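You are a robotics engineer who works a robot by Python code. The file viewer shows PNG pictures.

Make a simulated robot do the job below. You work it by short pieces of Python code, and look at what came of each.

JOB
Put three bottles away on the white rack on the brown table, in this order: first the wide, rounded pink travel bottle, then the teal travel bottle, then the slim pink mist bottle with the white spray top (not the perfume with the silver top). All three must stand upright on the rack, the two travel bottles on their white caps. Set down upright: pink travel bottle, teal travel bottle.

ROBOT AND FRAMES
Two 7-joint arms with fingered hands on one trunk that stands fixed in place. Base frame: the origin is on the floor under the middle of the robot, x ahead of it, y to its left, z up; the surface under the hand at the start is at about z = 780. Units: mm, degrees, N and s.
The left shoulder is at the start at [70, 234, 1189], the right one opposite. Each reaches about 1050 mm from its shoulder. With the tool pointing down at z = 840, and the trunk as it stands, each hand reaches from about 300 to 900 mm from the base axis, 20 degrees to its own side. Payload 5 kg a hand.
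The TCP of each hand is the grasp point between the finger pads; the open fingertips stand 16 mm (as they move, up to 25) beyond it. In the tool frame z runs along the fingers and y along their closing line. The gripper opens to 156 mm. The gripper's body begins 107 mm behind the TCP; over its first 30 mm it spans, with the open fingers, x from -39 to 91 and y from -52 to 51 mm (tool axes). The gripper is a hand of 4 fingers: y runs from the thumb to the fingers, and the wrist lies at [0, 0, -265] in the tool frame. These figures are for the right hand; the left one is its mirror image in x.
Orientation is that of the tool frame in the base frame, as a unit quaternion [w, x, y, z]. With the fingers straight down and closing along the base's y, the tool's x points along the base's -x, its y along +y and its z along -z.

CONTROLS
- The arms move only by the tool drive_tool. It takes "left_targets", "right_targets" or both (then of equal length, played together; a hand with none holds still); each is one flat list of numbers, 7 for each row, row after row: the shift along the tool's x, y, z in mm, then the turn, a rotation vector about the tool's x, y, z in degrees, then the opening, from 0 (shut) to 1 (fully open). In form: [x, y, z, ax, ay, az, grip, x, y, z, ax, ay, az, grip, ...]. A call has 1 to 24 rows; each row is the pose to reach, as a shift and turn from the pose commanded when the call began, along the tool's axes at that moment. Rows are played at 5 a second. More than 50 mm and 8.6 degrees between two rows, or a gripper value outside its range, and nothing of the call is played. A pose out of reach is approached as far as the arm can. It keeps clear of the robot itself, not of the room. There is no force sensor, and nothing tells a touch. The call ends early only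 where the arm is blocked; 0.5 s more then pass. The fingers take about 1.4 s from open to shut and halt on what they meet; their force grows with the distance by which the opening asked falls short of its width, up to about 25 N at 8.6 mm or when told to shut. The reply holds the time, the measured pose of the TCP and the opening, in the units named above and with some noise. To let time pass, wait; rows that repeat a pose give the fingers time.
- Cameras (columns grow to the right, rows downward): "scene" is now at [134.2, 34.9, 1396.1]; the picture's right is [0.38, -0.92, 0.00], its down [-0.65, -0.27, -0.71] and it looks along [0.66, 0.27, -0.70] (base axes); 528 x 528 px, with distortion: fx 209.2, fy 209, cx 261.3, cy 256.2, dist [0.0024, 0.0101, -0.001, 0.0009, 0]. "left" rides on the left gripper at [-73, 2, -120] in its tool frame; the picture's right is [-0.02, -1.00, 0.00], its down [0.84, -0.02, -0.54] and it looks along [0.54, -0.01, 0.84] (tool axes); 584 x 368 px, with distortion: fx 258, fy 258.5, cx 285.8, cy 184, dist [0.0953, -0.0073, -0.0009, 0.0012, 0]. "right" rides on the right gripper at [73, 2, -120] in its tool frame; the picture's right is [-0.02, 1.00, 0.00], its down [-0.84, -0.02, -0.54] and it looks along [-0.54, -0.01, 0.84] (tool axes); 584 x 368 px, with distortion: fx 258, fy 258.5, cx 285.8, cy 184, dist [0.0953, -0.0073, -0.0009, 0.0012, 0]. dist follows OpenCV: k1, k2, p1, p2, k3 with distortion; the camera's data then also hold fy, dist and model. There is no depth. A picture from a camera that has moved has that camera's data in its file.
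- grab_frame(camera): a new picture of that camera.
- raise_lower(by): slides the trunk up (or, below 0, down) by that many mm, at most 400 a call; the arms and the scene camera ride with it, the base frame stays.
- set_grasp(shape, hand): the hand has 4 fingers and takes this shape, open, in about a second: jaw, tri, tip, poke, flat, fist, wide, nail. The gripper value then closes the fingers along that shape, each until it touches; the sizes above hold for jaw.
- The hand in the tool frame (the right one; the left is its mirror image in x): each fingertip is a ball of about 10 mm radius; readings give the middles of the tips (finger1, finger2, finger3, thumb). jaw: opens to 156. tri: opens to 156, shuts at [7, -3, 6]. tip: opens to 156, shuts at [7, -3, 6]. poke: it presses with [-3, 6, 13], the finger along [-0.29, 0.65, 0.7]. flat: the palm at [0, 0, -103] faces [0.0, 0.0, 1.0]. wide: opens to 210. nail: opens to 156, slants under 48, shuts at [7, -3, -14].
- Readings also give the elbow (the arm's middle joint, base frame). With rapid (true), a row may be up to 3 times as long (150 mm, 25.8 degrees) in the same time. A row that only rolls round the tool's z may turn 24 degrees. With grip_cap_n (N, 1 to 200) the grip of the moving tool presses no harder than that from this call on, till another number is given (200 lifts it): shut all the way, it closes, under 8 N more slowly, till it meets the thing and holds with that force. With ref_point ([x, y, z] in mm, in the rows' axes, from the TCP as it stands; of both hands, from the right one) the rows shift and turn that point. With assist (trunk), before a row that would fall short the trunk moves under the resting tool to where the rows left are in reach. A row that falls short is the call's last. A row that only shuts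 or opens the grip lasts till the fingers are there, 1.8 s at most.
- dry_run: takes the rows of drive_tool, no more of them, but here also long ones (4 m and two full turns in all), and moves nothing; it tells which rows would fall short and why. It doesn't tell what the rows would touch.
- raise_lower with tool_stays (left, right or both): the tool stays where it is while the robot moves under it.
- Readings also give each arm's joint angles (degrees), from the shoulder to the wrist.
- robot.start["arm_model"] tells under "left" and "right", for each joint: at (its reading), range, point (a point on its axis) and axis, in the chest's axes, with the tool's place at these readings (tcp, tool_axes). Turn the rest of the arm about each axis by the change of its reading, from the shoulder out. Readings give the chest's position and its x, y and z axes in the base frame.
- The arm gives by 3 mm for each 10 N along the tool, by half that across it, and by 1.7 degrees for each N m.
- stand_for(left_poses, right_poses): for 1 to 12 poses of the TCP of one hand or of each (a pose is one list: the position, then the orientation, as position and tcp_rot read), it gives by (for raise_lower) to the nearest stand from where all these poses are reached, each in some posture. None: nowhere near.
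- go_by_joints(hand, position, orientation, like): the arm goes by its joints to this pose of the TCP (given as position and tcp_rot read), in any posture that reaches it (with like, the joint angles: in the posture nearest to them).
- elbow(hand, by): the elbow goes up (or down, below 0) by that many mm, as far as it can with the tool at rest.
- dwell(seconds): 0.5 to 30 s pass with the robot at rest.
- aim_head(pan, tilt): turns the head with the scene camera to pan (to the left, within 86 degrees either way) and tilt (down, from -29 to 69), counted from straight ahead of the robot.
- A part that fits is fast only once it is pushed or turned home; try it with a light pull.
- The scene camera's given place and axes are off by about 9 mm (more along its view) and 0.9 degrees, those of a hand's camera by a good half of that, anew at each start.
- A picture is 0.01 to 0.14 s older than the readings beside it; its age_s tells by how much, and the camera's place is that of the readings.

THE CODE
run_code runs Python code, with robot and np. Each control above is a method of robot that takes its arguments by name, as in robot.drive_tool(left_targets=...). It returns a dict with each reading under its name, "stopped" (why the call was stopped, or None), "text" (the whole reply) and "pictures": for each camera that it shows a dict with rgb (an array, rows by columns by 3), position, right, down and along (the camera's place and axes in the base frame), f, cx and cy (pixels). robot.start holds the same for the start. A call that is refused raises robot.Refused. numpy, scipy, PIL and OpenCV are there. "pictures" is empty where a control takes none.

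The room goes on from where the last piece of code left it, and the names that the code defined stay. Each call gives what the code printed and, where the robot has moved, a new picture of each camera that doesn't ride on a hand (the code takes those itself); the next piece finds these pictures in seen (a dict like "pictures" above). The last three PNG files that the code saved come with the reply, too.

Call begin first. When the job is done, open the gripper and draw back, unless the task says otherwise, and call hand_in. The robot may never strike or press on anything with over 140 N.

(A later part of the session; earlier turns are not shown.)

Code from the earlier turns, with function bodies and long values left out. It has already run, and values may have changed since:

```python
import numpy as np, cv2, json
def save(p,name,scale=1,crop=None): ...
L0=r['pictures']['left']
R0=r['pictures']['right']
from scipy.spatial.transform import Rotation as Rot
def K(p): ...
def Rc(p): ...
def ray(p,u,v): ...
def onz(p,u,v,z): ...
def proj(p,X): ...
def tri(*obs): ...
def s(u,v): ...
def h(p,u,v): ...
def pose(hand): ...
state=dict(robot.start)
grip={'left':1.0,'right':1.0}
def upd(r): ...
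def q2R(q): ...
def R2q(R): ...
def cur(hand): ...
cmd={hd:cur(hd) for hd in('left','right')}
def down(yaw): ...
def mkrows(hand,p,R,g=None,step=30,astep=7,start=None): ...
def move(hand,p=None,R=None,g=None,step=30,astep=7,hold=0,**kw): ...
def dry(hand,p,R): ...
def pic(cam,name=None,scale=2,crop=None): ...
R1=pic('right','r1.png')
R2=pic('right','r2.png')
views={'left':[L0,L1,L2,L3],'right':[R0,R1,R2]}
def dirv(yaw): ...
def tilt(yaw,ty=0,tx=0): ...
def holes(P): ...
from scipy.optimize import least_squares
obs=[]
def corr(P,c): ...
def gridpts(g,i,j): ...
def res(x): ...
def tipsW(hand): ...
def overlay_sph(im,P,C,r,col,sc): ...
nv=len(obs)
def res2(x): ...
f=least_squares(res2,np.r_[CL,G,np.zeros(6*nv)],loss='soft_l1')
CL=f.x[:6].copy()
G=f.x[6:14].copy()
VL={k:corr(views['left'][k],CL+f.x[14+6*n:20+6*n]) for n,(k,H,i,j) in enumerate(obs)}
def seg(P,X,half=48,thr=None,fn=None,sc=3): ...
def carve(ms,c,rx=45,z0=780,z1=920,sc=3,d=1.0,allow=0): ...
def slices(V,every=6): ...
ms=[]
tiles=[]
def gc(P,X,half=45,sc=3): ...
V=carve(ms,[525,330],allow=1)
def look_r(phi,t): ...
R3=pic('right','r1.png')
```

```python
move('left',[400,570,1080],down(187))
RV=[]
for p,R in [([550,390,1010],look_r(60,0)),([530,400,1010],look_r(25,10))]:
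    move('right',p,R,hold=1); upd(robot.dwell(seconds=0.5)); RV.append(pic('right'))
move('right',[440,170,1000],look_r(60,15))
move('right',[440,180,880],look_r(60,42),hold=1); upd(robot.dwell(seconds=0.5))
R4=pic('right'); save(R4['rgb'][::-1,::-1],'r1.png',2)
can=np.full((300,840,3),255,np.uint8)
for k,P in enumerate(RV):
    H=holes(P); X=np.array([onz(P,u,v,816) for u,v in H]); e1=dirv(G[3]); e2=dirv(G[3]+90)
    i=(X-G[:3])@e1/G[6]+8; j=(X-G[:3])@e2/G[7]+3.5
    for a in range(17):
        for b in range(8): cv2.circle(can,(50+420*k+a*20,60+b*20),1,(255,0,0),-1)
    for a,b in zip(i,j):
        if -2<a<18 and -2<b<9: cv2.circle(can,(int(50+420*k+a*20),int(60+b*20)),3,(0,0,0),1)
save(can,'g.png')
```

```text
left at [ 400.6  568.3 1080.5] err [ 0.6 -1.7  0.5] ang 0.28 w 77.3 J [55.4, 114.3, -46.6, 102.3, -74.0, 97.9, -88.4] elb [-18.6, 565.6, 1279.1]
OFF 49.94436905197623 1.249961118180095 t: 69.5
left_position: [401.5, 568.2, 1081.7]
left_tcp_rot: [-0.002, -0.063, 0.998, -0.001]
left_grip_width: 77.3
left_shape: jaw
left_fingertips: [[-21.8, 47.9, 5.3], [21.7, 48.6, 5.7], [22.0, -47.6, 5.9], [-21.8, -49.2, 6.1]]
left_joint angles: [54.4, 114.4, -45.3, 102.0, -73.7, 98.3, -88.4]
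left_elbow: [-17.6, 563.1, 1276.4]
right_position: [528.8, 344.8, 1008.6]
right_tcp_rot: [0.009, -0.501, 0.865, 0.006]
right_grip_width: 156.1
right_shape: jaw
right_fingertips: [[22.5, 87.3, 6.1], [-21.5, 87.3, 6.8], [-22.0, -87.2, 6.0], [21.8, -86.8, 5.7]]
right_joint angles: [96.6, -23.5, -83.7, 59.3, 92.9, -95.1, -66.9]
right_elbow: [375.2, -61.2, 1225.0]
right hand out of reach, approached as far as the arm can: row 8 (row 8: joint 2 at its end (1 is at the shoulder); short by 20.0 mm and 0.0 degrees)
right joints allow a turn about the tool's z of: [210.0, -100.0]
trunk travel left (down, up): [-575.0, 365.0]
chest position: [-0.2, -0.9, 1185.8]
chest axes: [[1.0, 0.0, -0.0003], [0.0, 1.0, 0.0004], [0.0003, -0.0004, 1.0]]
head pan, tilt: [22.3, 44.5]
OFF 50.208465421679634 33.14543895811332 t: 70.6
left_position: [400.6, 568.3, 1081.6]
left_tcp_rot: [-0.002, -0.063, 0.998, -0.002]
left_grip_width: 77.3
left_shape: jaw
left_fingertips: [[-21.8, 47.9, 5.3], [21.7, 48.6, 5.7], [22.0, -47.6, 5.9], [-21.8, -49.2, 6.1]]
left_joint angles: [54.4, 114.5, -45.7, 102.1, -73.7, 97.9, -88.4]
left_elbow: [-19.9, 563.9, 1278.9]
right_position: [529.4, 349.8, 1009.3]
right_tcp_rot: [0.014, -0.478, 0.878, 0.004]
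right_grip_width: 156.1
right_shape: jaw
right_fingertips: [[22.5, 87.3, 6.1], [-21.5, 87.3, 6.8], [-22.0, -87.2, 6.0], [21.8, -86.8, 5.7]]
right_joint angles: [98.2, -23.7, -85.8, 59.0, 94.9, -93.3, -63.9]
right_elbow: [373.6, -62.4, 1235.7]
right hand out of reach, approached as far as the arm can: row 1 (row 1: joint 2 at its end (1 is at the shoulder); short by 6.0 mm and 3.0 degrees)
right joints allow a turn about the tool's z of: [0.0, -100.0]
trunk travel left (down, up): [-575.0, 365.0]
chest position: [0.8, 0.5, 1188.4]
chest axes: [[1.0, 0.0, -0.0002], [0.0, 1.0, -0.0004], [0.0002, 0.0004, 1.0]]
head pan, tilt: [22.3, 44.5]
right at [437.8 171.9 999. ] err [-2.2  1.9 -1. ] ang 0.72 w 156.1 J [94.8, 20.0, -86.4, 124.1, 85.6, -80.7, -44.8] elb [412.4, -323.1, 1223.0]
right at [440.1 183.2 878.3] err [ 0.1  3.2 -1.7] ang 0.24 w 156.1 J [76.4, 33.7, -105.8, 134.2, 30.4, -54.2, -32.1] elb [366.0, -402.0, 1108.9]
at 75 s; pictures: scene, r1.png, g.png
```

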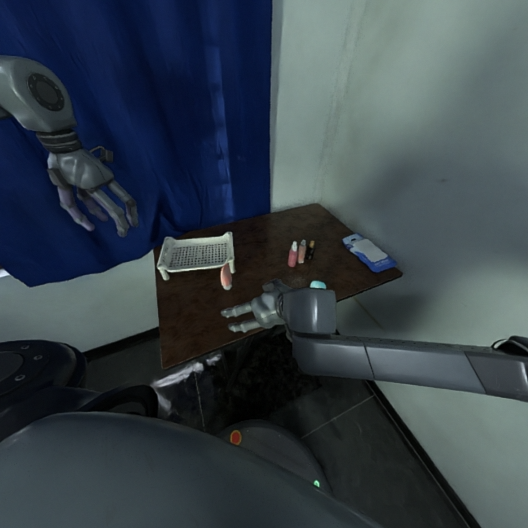

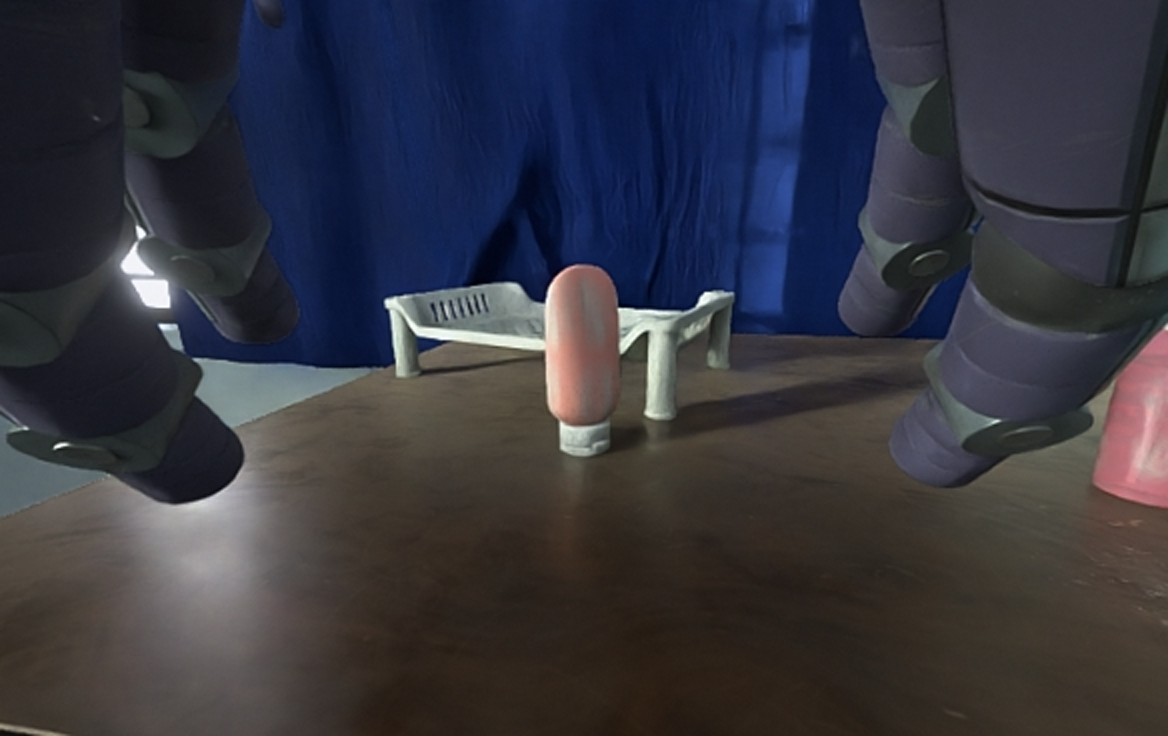

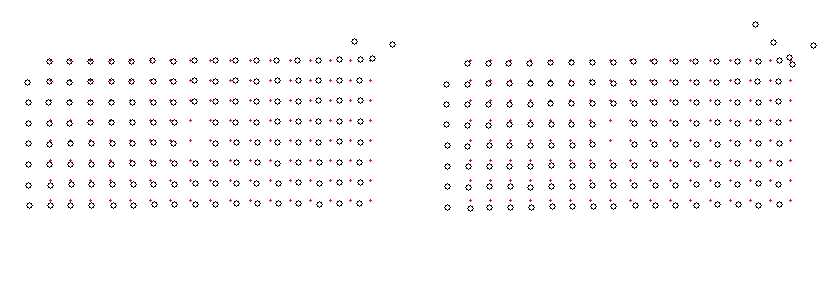

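```python
obsR=[]
for k,P in enumerate(RV):
    H=holes(P); X=np.array([onz(P,u,v,816) for u,v in H]); e1=dirv(G[3]); e2=dirv(G[3]+90)
    i=(X-G[:3])@e1/G[6]+8; j=(X-G[:3])@e2/G[7]+3.5
    i=(i+1.1)*16/16.6; j=(j-0.07)/1.02
    ok=(abs(i-i.round())<.25)&(abs(j-j.round())<.25)&(i>-.5)&(i<16.5)&(j>-.5)&(j<7.5)
    obsR.append((P,H[ok],i[ok].round(),j[ok].round()))
    g=least_squares(lambda c:(proj(corr(P,c),gridpts(G,i[ok].round(),j[ok].round()))-H[ok]).ravel(),np.zeros(6),loss='soft_l1'); print(ok.sum(),g.x,np.sqrt(np.mean(g.fun**2)))
g=least_squares(lambda c:np.concatenate([(proj(corr(P,c),gridpts(G,i,j))-H).ravel() for P,H,i,j in obsR]),np.zeros(6),loss='soft_l1'); CR=g.x; print(CR)
def flip(P,u,v,sc=2): return (P,583-((u+.5)/sc-.5),367-((v+.5)/sc-.5))
def at_xy(P,u,v,xy):
    o,d=ray(P,u,v); t=(np.array(xy)-o[:2])@d[:2]/(d[:2]@d[:2]); return o+t*d
Q=corr(R4,CR)
print('top',at_xy(*flip(Q,582,264),[527.5,331]))
print('cap front bottom',at_xy(*flip(Q,585,457),[527.5-7,331-12]))
print('cap L,R',at_xy(*flip(Q,559,440),[527.5,331]),at_xy(*flip(Q,610,440),[527.5,331]))
print('body bottom',at_xy(*flip(Q,585,426),[527.5-7,331-12]))
print('body L,R',at_xy(*flip(Q,546,360),[527.5,331]),at_xy(*flip(Q,620,360),[527.5,331]))
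print('post NR',tri(h(VL[1],673,168),h(VL[2],721,317),h(VL[3],533,211)))
print('leg NR bottom',at_xy(*flip(Q,660,420),[600-5,350-8]),'top',at_xy(*flip(Q,662,318),[600,350]))
print('table corner',tri(h(VL[0],780,395),h(VL[1],612,497),h(VL[2],641,573),h(corr(R3,CR),1085,198)))
print('mist top',tri(h(corr(R0,CR),738,389),h(corr(R1,CR),672,364),h(corr(R2,CR),778,589)))
print('perf top',tri(h(corr(R0,CR),686,423),h(corr(R1,CR),617,406),h(corr(R2,CR),726,608)))
print('scratch',tri(h(corr(R0,CR),698,258),h(corr(R1,CR),641,218),h(corr(R2,CR),729,427)))
save(R4['rgb'][::-1,::-1],'r1.png',6,(180,110,380,250))
```

```text
133 [-4.707 -5.81   9.067 -0.25  -0.408 -0.446] 0.08852821477280444
133 [-5.148 -5.833  8.613 -0.125 -0.384 -0.543] 0.08684434363086622
[-4.554 -6.761  8.913 -0.329 -0.456 -0.552]
top [529.013 330.127 892.477]
cap front bottom [522.361 317.923 779.933]
cap L,R [515.102 337.319 785.595] [542.408 321.298 785.123]
body bottom [522.539 317.818 799.591]
body L,R [509.078 339.889 836.88 ] [547.129 317.665 836.38 ]
post NR (array([603.4, 348.9, 852.4]), [0.2, 0.3, 0.5])
leg NR bottom [596.988 340.396 781.395] top [602.508 347.982 852.507]
table corner (array([216.7, 354.5, 783.6]), [3.4, 1.3, 2.7, 1.3])
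mist top (array([730.3, 142.1, 896.6]), [0.2, 1.1, 0.9])
perf top (array([762.9, 115. , 889.6]), [0.4, 1.4, 1.1])
scratch (array([691. , 134.7, 781. ]), [0.2, 1.4, 1.5])
at 75 s; pictures: r1.png
```

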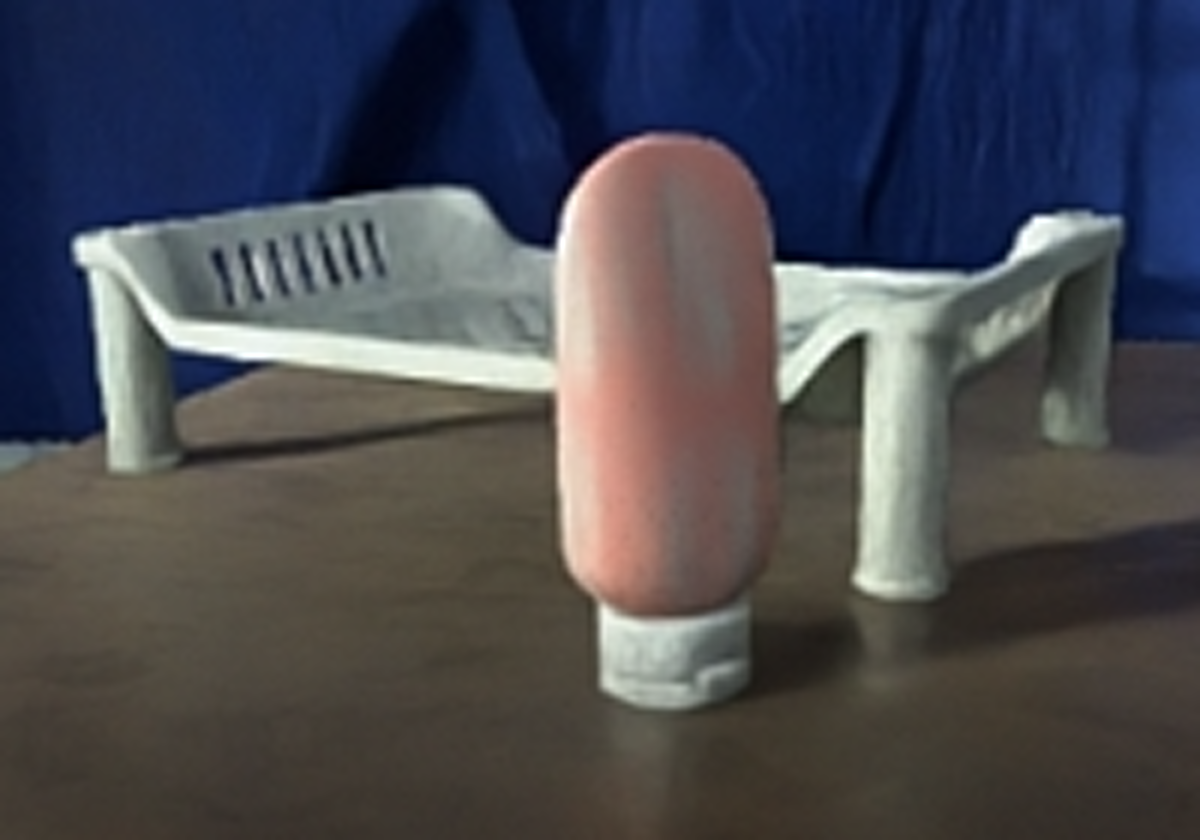

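```python
_move=move
def move(hand,p=None,R=None,g=None,check=True,**kw):
    p0,R0_=cmd[hand]; pp=p0 if p is None else np.array(p,float); RR=R0_ if R is None else R
    d,rv,n=mkrows(hand,pp,RR)
    if check and (np.linalg.norm(d)>15 or np.linalg.norm(rv)>4):
        t=robot.dry_run(**{hand+'_targets':[float(x) for x in list(d)+list(rv)+[grip[hand]]]})['text']
        if not t.startswith('every row is in reach'): raise Exception('DRY: '+t)
    r=_move(hand,p,R,g,**kw)
    if r.get('stopped') or np.linalg.norm(cmd[hand][0]-pp)>1e-6: raise Exception('move fell short')
    return r
def rpic(name='r1.png',scale=4,crop=(150,30,430,260)):
    P=pic('right'); save(P['rgb'][::-1,::-1],name,scale,crop); return corr(P,CR)
def lpic(name='l1.png',scale=2,crop=None):
    P=pic('left',name,scale,crop); return corr(P,CL)
move('left',[500,420,1060],down(277),g=0.45)
move('left',[527.5,331,1000],down(367))
move('left',[527.5,331,925],hold=1); upd(robot.dwell(seconds=0.5))
A=lpic(); B=rpic()
print(tipsW('left'))
```

```text
left at [ 500.6  420.4 1060.4] err [0.6 0.4 0.4] ang 0.41 w 70.3 J [49.1, 81.1, -28.1, 103.3, -90.9, 112.2, 26.2] elb [141.3, 577.3, 1165.0]
left at [ 527.7  328.6 1000. ] err [ 0.2 -2.4  0. ] ang 0.41 w 70.3 J [51.2, 69.3, -35.6, 106.3, -97.9, 110.1, 126.6] elb [199.6, 557.1, 1123.6]
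left at [526.9 329.1 924.1] err [-0.6 -1.9 -0.9] ang 0.32 w 70.4 J [43.9, 71.5, -38.1, 107.3, -100.5, 100.9, 125.6] elb [181.6, 558.0, 1115.9]
[[511.082 282.028 919.357]
 [554.08  287.099 918.275]
 [544.209 375.757 918.136]
 [499.682 370.797 918.224]]
at 83 s; pictures: scene, l1.png, r1.png
```

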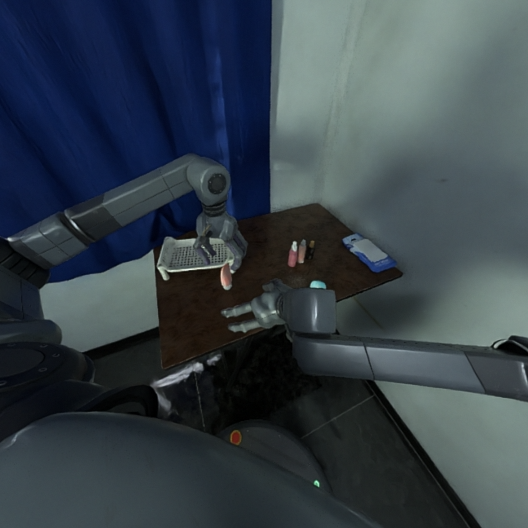

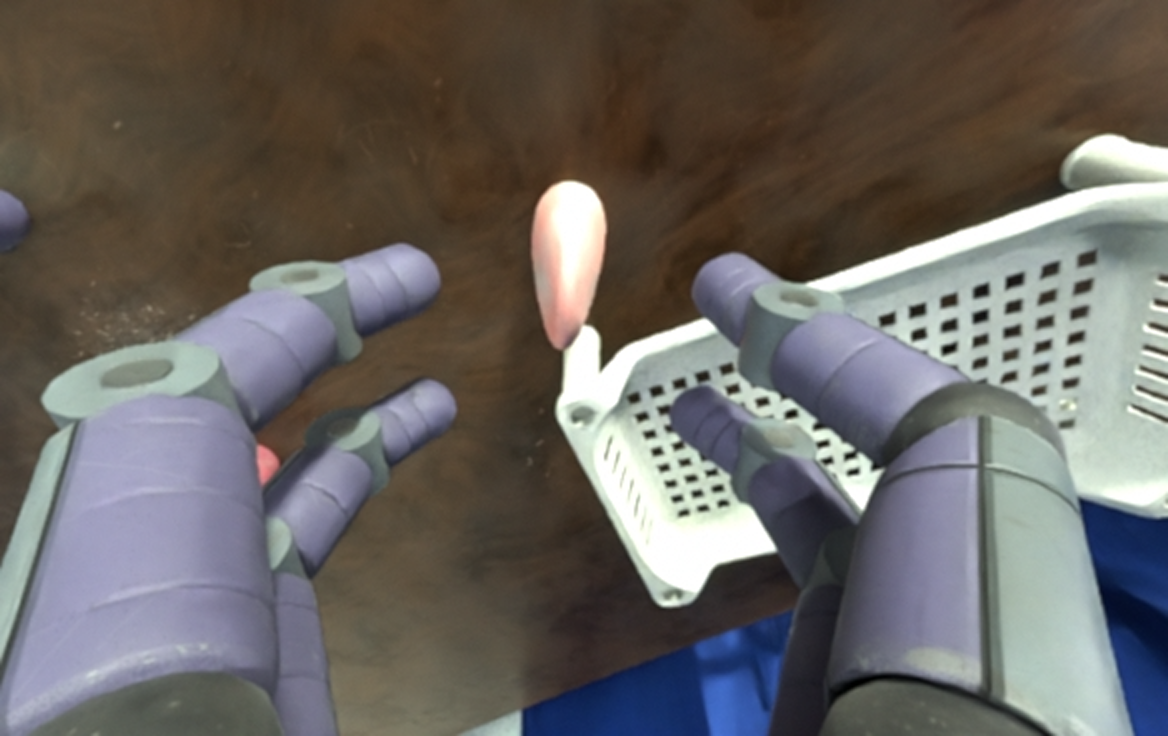

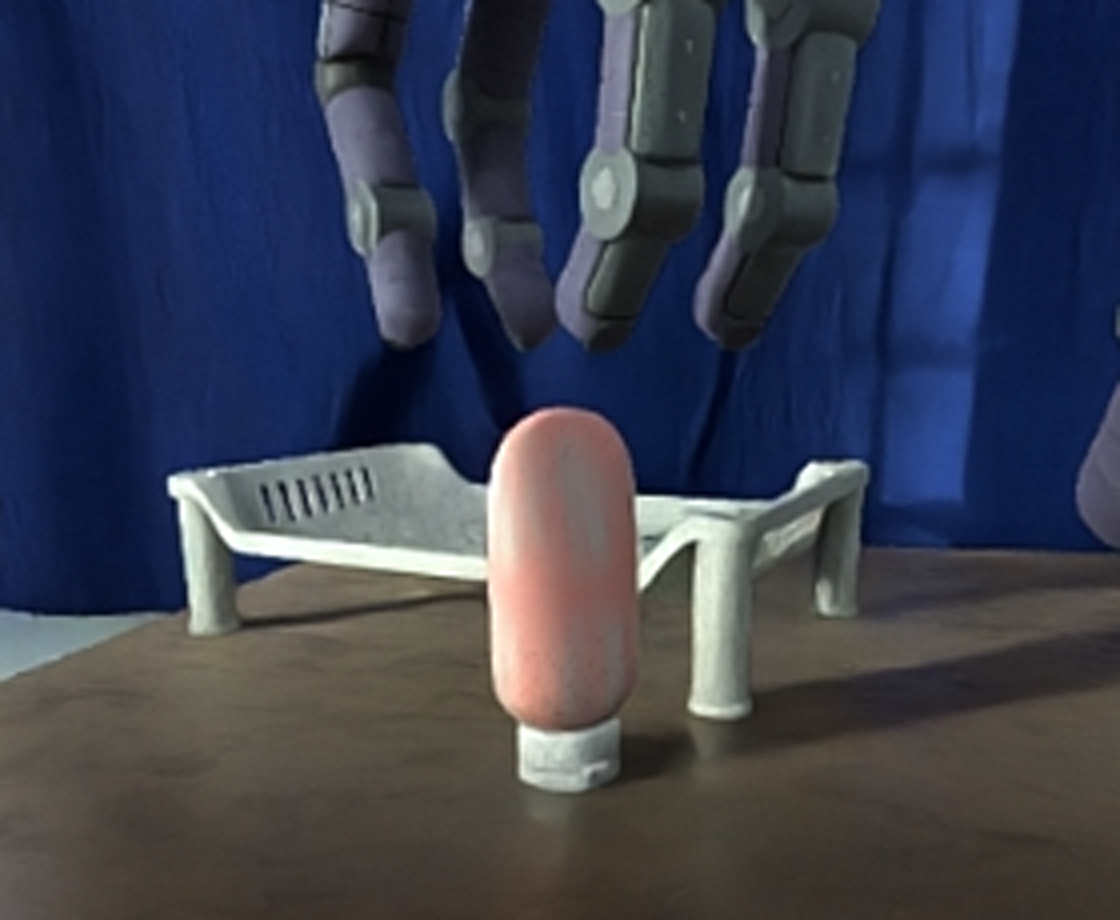

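```python
move('left',[527.5,331.3,843],step=12,hold=1); upd(robot.dwell(seconds=0.5))
A=lpic(); B=rpic()
print(tipsW('left'))
im=cv2.resize(B['rgb'],None,fx=4,fy=4,interpolation=cv2.INTER_CUBIC); overlay_sph(im,B,tipsW('left'),10,(0,255,0),4); save(im[::-1,::-1],'o.png',1.5,(900,300,1450,950))
```

```text
left at [527.3 330.  841.9] err [-0.2 -1.3 -1.1] ang 0.32 w 70.4 J [37.6, 71.3, -41.4, 106.0, -104.7, 91.9, 124.8] elb [169.2, 560.0, 1102.1]
[[511.682 283.028 836.857]
 [554.68  288.099 835.775]
 [544.809 376.757 835.636]
 [500.282 371.797 835.724]]
at 85 s; pictures: scene, l1.png, r1.png, o.png
```

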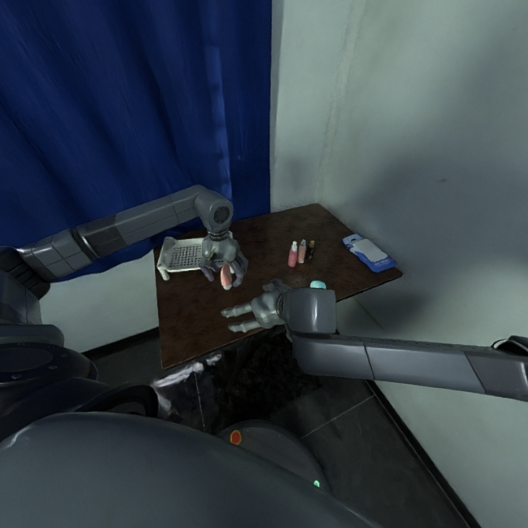

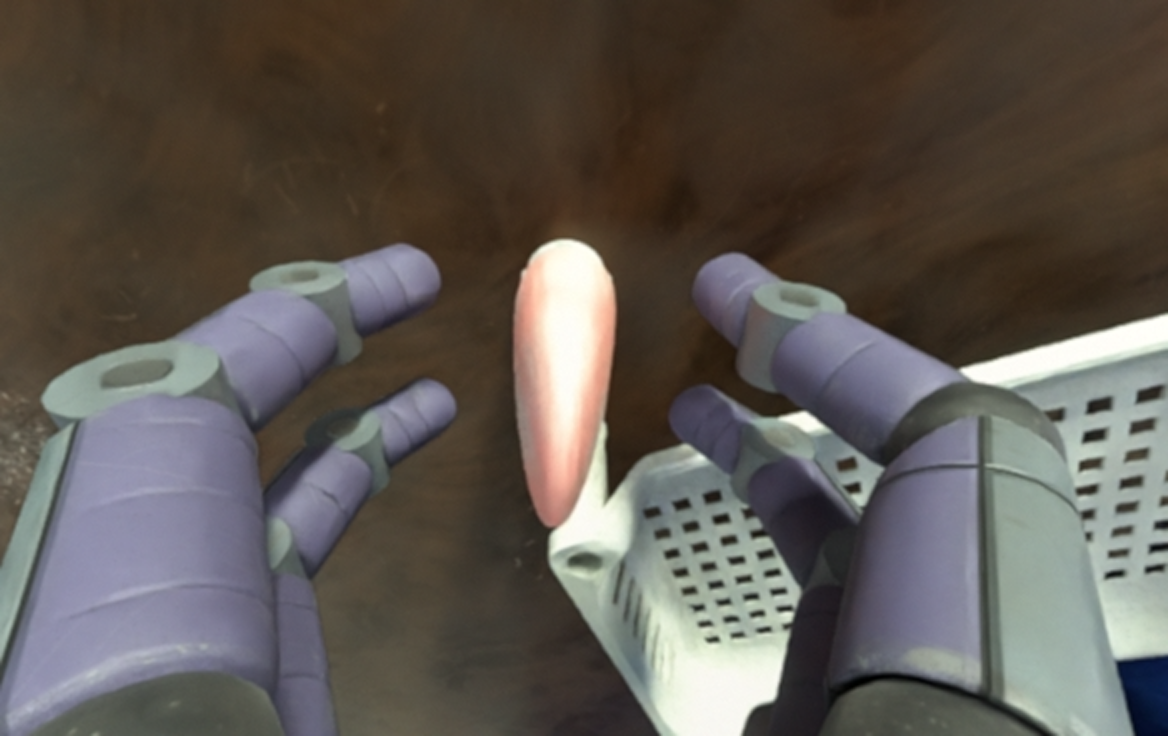

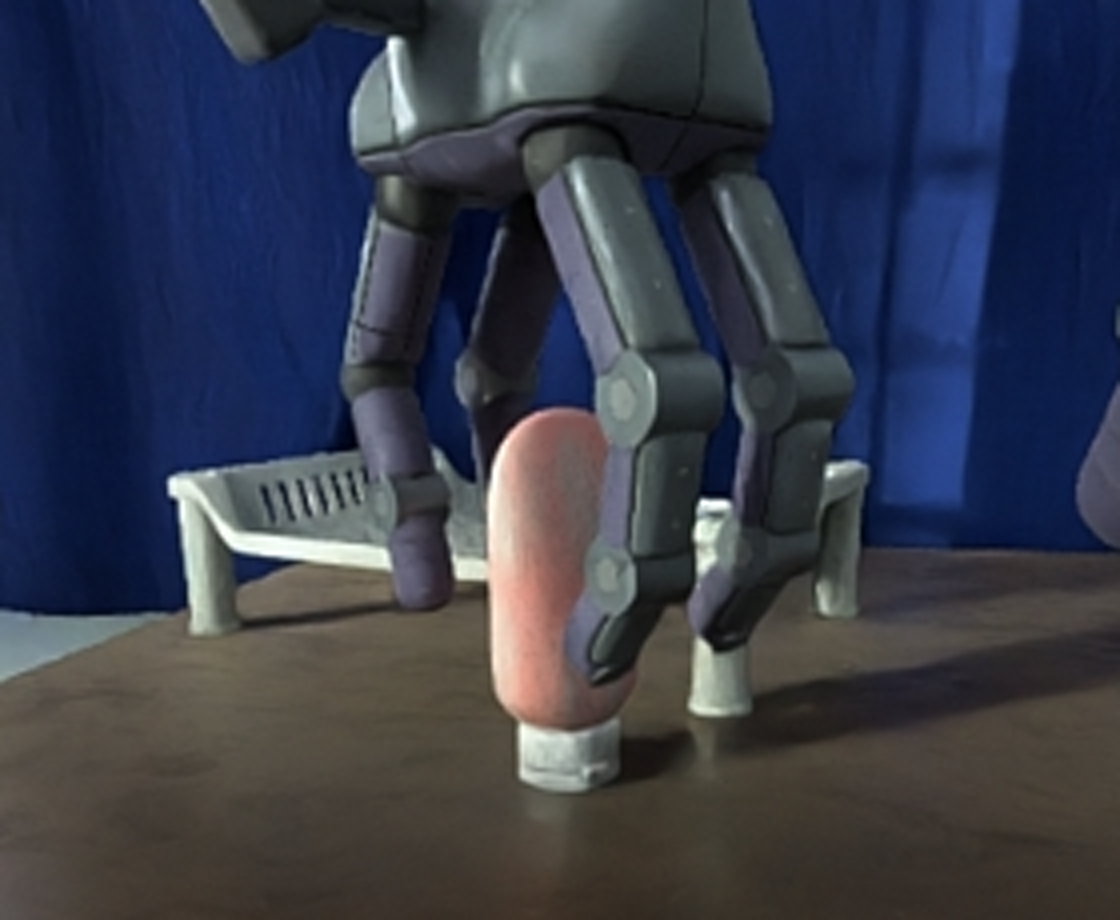

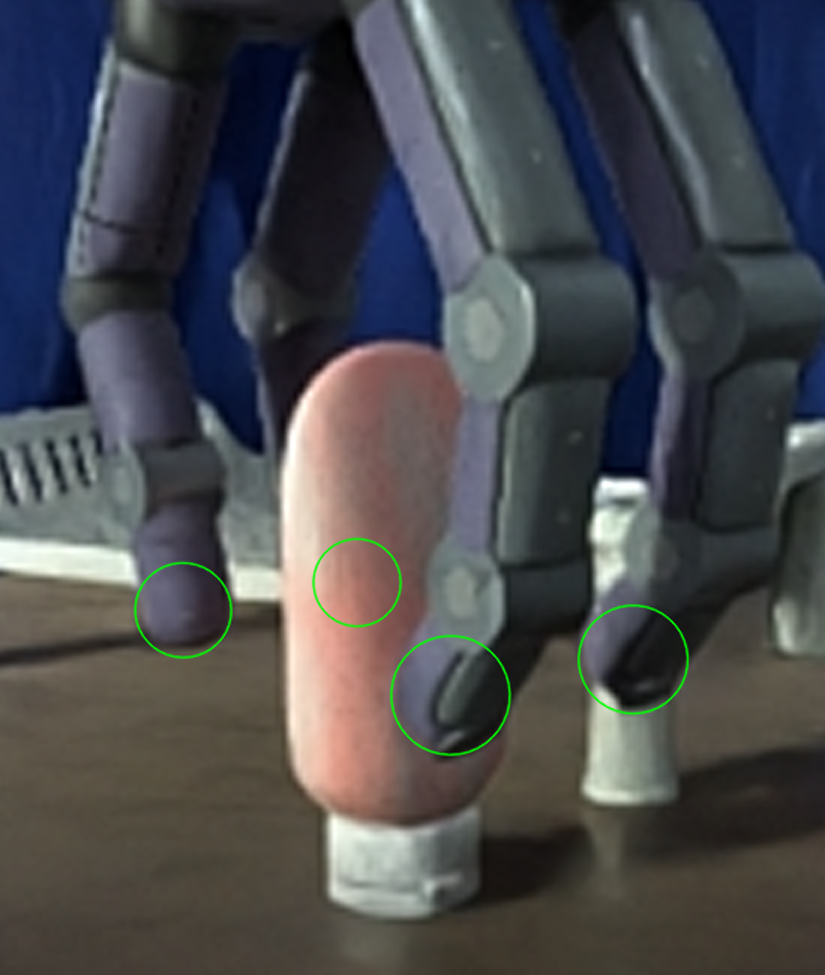

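```python
move('left',g=0.25,grip_cap_n=7)
A=lpic('l0.png',2,(150,80,430,300))
move('left',g=0.0,hold=3,grip_cap_n=7); upd(robot.dwell(seconds=1))
print(state['left_grip_width'],state['left_fingertips'])
A=lpic('l1.png',3,(150,80,430,300)); B=rpic()
```

```text
left at [527.3 330.1 842.1] err [-0.2 -1.2 -0.9] ang 0.32 w 37.6 J [37.6, 71.3, -41.4, 106.0, -104.6, 91.9, 124.8] elb [171.6, 560.5, 1098.7]
left at [527.3 330.1 841.7] err [-0.2 -1.2 -1.3] ang 0.32 w 14.3 J [37.6, 71.3, -41.4, 106.0, -104.7, 91.9, 124.8] elb [171.6, 560.5, 1098.7]
14.3 [[-22.6, 15.5, 6.2], [21.6, 16.2, 6.6], [22.2, -16.7, 5.9], [-22.5, -16.9, 6.4]]
at 89 s; pictures: scene, l0.png, l1.png, r1.png
```

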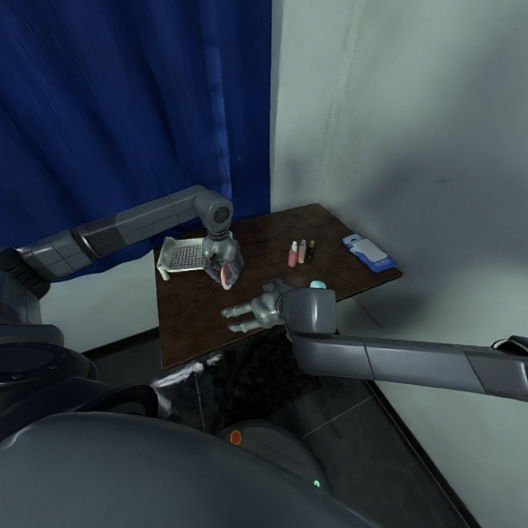

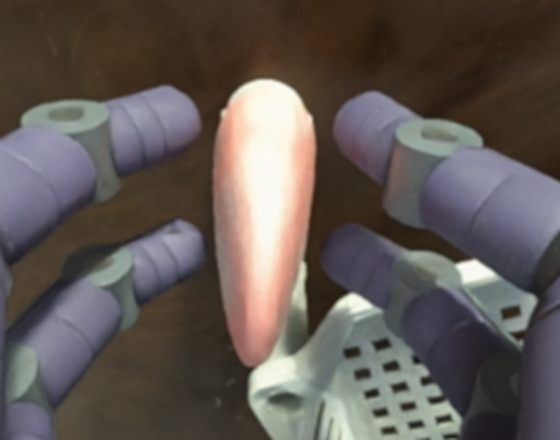

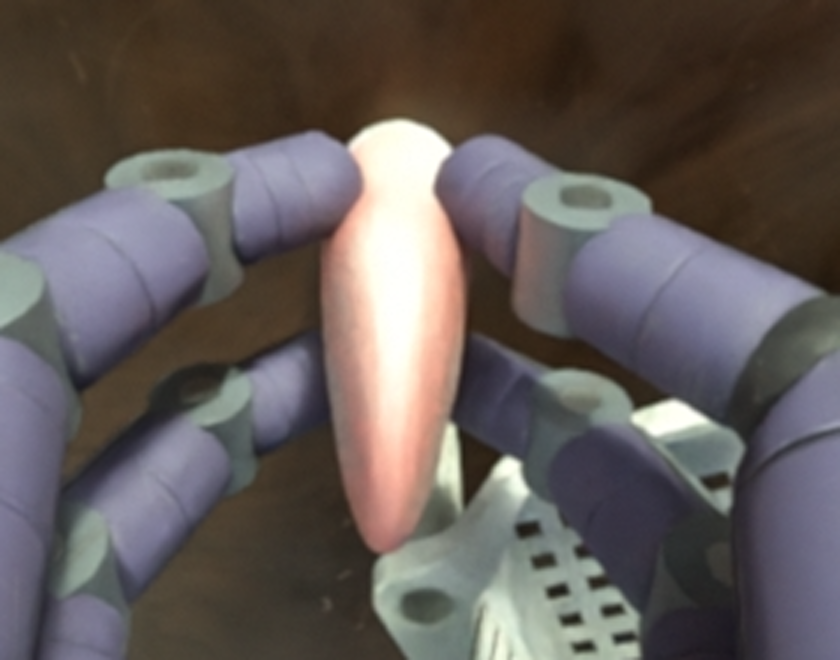

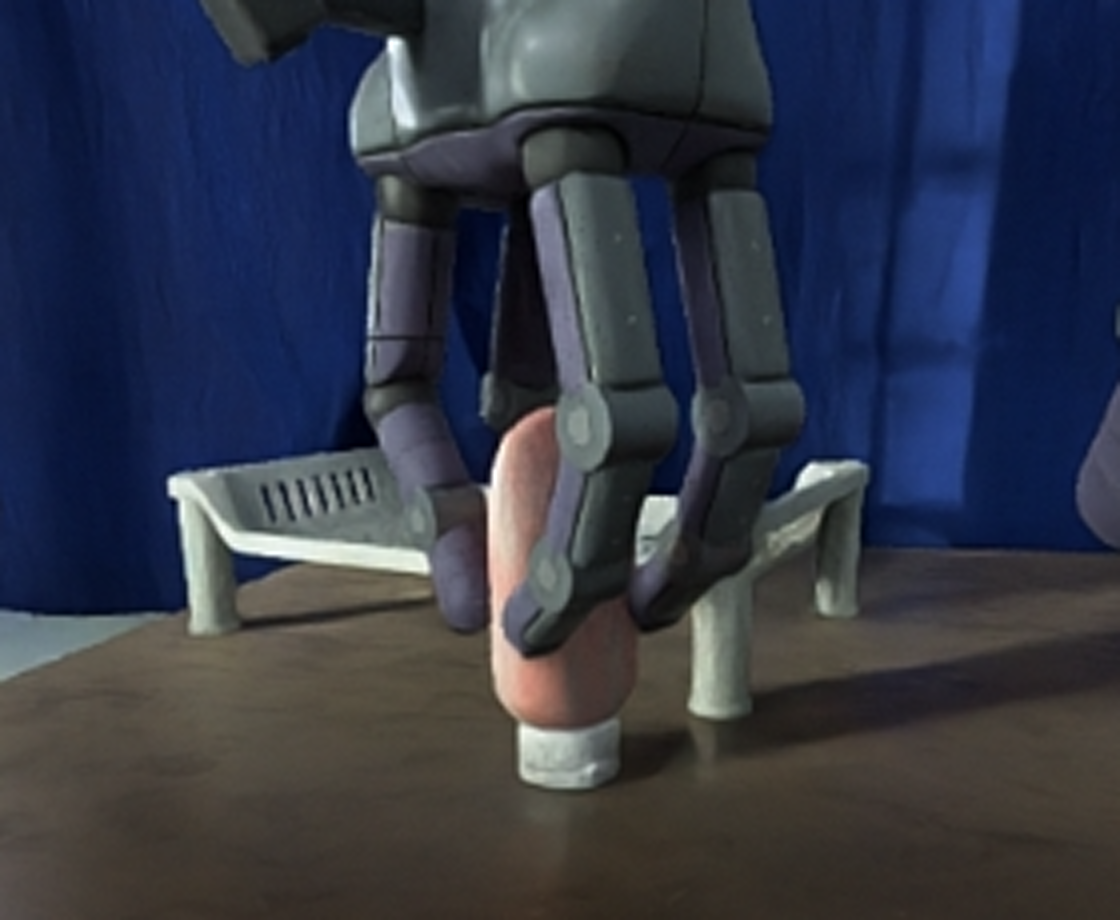

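```python
Ag=A; Bg=B
move('left',[527.5,331.3,879],step=6,hold=1); upd(robot.dwell(seconds=0.5))
print(state['left_grip_width'],state['left_fingertips'])
A=lpic('l1.png',3,(150,80,430,300)); B=rpic()
```

```text
left at [527.1 330.1 880.7] err [-0.4 -1.2  1.7] ang 0.32 w 14.3 J [40.1, 71.8, -39.6, 107.0, -102.6, 95.8, 125.1] elb [172.7, 558.5, 1106.9]
14.3 [[-22.6, 15.5, 6.2], [21.6, 16.2, 6.6], [22.2, -16.7, 5.9], [-22.5, -16.9, 6.4]]
at 91 s; pictures: scene, l1.png, r1.png
```

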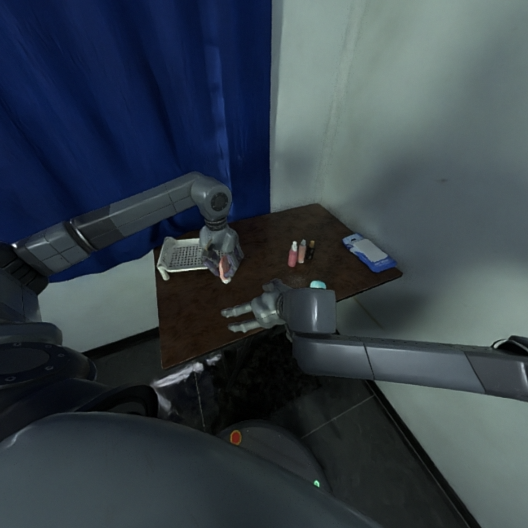

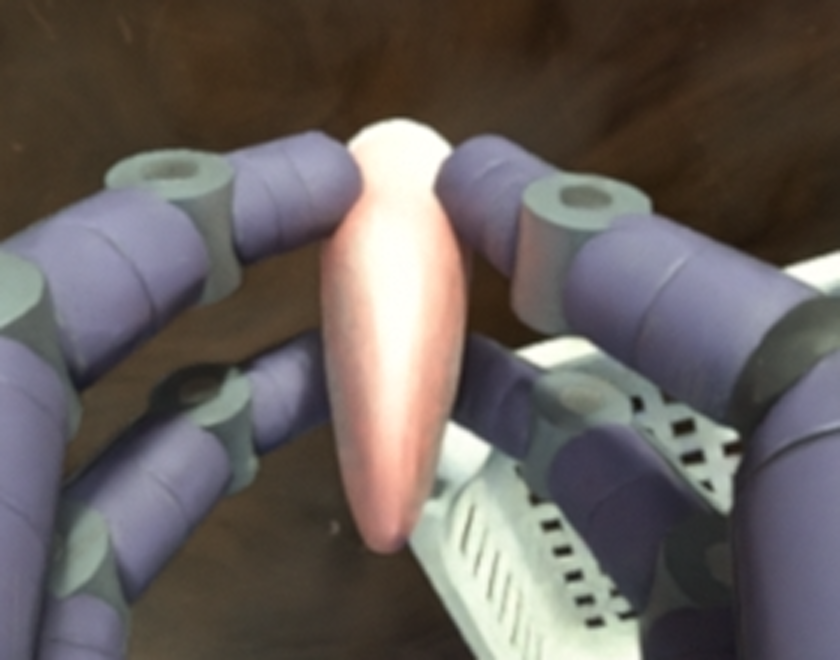

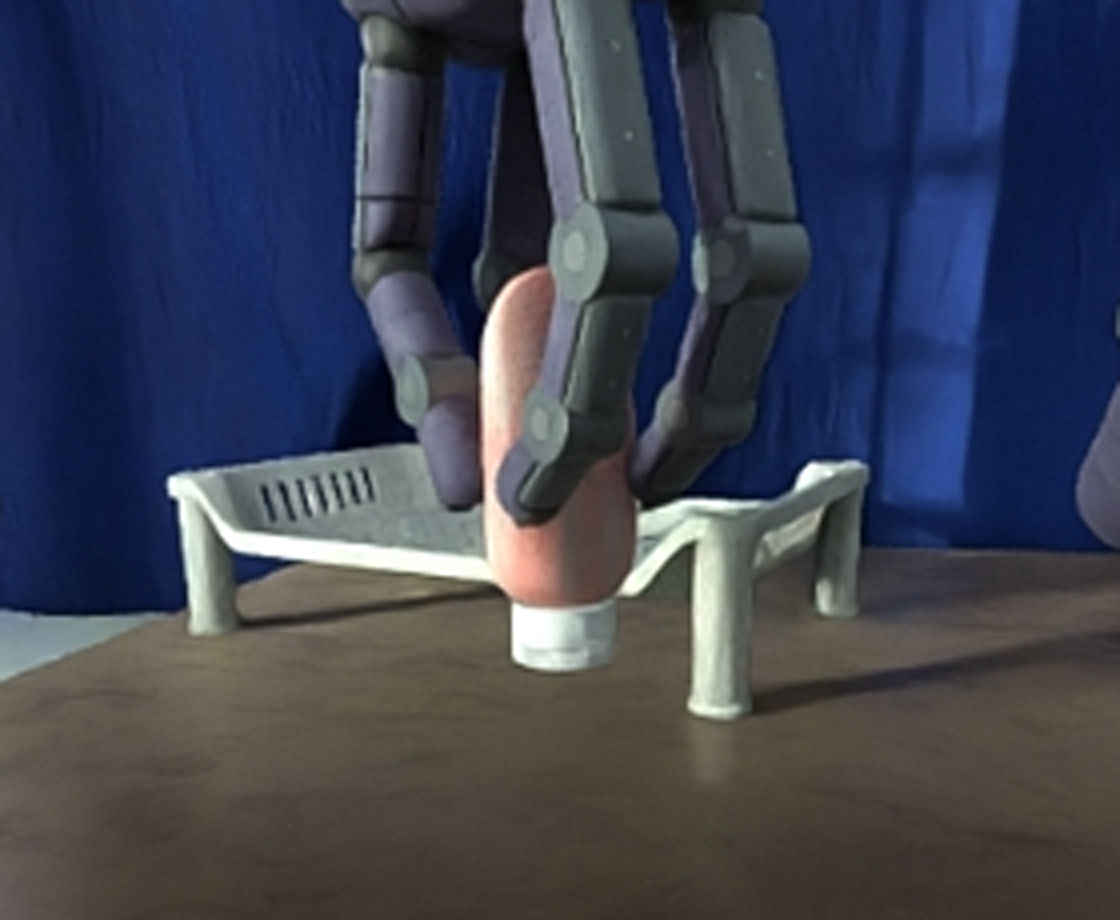

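```python
def rack(u,v,z): return np.array([G[0],G[1],0])+u*dirv(G[3])+v*dirv(G[3]+90)+[0,0,z]
move('left',[527.5,331.3,965],step=15)
move('left',rack(70,0,965),down(301),step=15,astep=5)
move('right',[510,280,905],look_r(55,35),hold=1)
move('left',rack(70,0,892),step=10,hold=1); upd(robot.dwell(seconds=0.5))
print(state['left_grip_width'],state['left_fingertips'])
A=lpic('l1.png',2); B=rpic()
```

```text
left at [527.4 331.1 965.4] err [-0.1 -0.2  0.4] ang 0.34 w 14.3 J [47.2, 70.7, -36.2, 107.1, -99.0, 105.7, 125.9] elb [187.5, 559.3, 1117.5]
left at [639.4 437.1 963.8] err [-0.8  0.2 -1.2] ang 0.24 w 13.9 J [59.3, 61.7, -42.0, 78.9, -108.6, 106.7, 39.6] elb [244.0, 534.5, 1115.5]
right at [510.7 280.9 903.4] err [ 0.7  0.9 -1.6] ang 0.29 w 156.1 J [82.7, 12.4, -98.5, 112.6, 51.1, -60.7, -34.6] elb [418.2, -278.0, 1141.6]
left at [640.9 436.9 891.8] err [ 0.7  0.  -0.2] ang 0.31 w 13.9 J [53.2, 62.2, -43.6, 79.0, -108.9, 99.2, 39.8] elb [230.3, 533.7, 1101.2]
13.9 [[-22.6, 15.5, 6.2], [22.3, 17.3, 6.4], [22.2, -16.7, 5.9], [-22.5, -16.9, 6.4]]
at 100 s; pictures: scene, l1.png, r1.png
```

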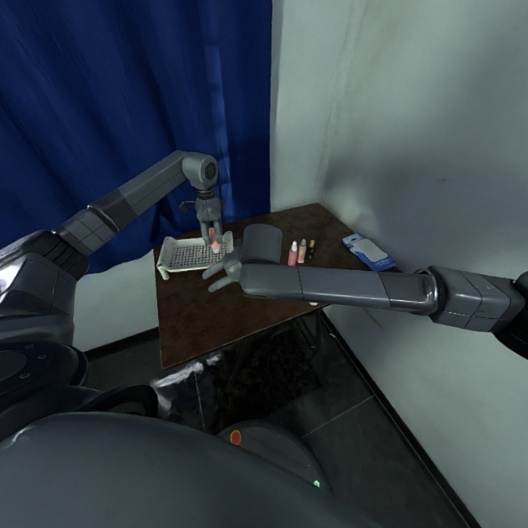

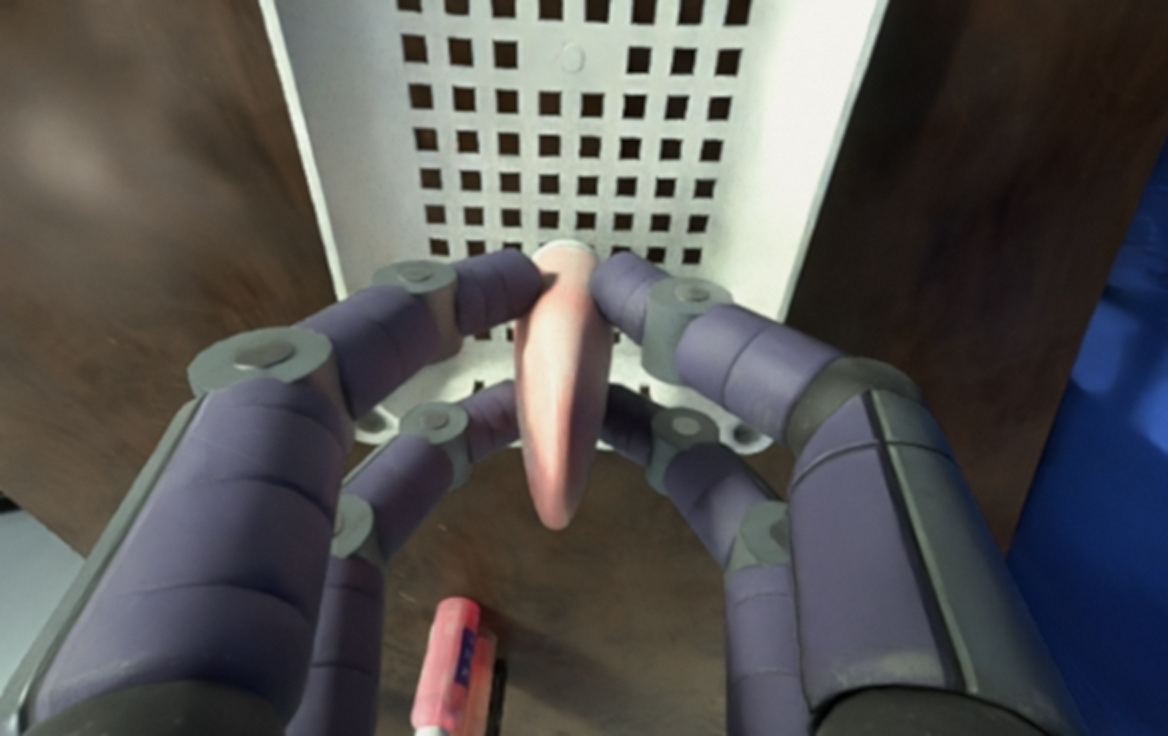

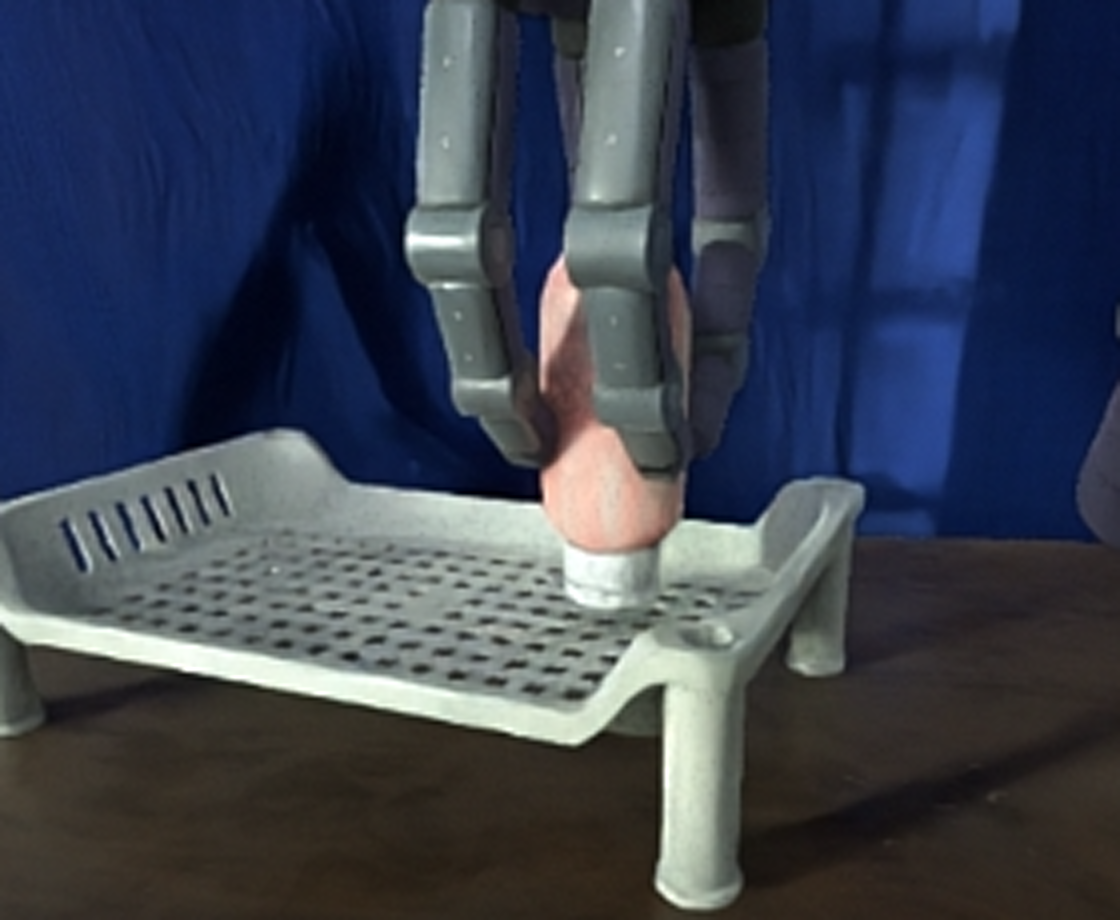

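```python
def gray(P): return cv2.cvtColor(np.ascontiguousarray(P['rgb'][::-1,::-1]),cv2.COLOR_RGB2GRAY).astype(np.float32)
def shift(g0,g1,box,rad=14):
    x0,y0,x1,y1=box; up=lambda a:cv2.resize(a,None,fx=8,fy=8,interpolation=cv2.INTER_CUBIC)
    T=up(g0[y0:y1,x0:x1]); S=up(g1[y0-rad:y1+rad,x0-4:x1+4]); r=cv2.matchTemplate(S,T,cv2.TM_CCOEFF_NORMED); _,m,_,l=cv2.minMaxLoc(r)
    return round(l[0]/8-4,2),round(l[1]/8-rad,2),round(m,2)
def bx(x0,y0,x1,y1,sc=4,o=(150,30)): return (o[0]+x0//sc,o[1]+y0//sc,o[0]+x1//sc,o[1]+y1//sc)
g0=gray(B); capb=bx(565,520,660,585); finb=bx(560,190,680,300); rackb=bx(640,610,760,760)
for z in [886,883,881,879.5,878]:
    move('left',rack(70,0,z),step=3); upd(robot.dwell(seconds=0.5)); B=rpic(); g1=gray(B)
    print(z,'cap',shift(g0,g1,capb),'finger',shift(g0,g1,finb),'rack',shift(g0,g1,rackb),state['left_grip_width'])
A=lpic('l1.png',2)
```

```text
left at [640.2 435.3 885.8] err [ 0.  -1.6 -0.2] ang 0.31 w 13.9 J [52.7, 62.2, -43.7, 79.1, -108.9, 98.5, 39.8] elb [231.6, 535.3, 1097.1]
886 cap (0.0, 4.38, 0.96) finger (0.0, 6.62, 0.97) rack (0.0, 0.0, 0.99) 13.9
left at [639.9 436.1 883.4] err [-0.3 -0.8  0.4] ang 0.31 w 13.9 J [52.5, 62.2, -43.7, 79.0, -108.9, 98.2, 39.7] elb [231.2, 532.5, 1098.8]
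883 cap (-0.12, 6.25, 0.96) finger (-0.25, 9.75, 0.95) rack (0.0, 0.12, 0.98) 13.9
left at [640.1 435.8 880. ] err [-0.1 -1.1 -1. ] ang 0.31 w 13.8 J [52.3, 62.2, -43.8, 79.0, -109.0, 98.0, 39.8] elb [229.5, 535.3, 1095.5]
881 cap (0.38, 8.0, 0.93) finger (0.12, 12.38, 0.94) rack (0.0, 0.0, 0.98) 13.8
left at [639.9 436.2 879.9] err [-0.3 -0.7  0.4] ang 0.31 w 13.8 J [52.3, 62.1, -43.9, 78.9, -109.0, 97.9, 39.7] elb [229.5, 535.3, 1095.5]
879.5 cap (0.5, 9.25, 0.94) finger (0.25, 13.88, 0.94) rack (0.0, 0.12, 0.98) 13.8
left at [640.2 436.6 878.6] err [ 0.  -0.3  0.6] ang 0.4 w 13.9 J [52.2, 62.1, -43.9, 78.8, -109.0, 97.7, 39.7] elb [229.5, 535.3, 1095.5]
878 cap (0.5, 9.75, 0.96) finger (0.25, 14.0, 0.93) rack (0.0, 0.12, 0.98) 13.9
at 106 s; pictures: scene, r1.png, l1.png
```

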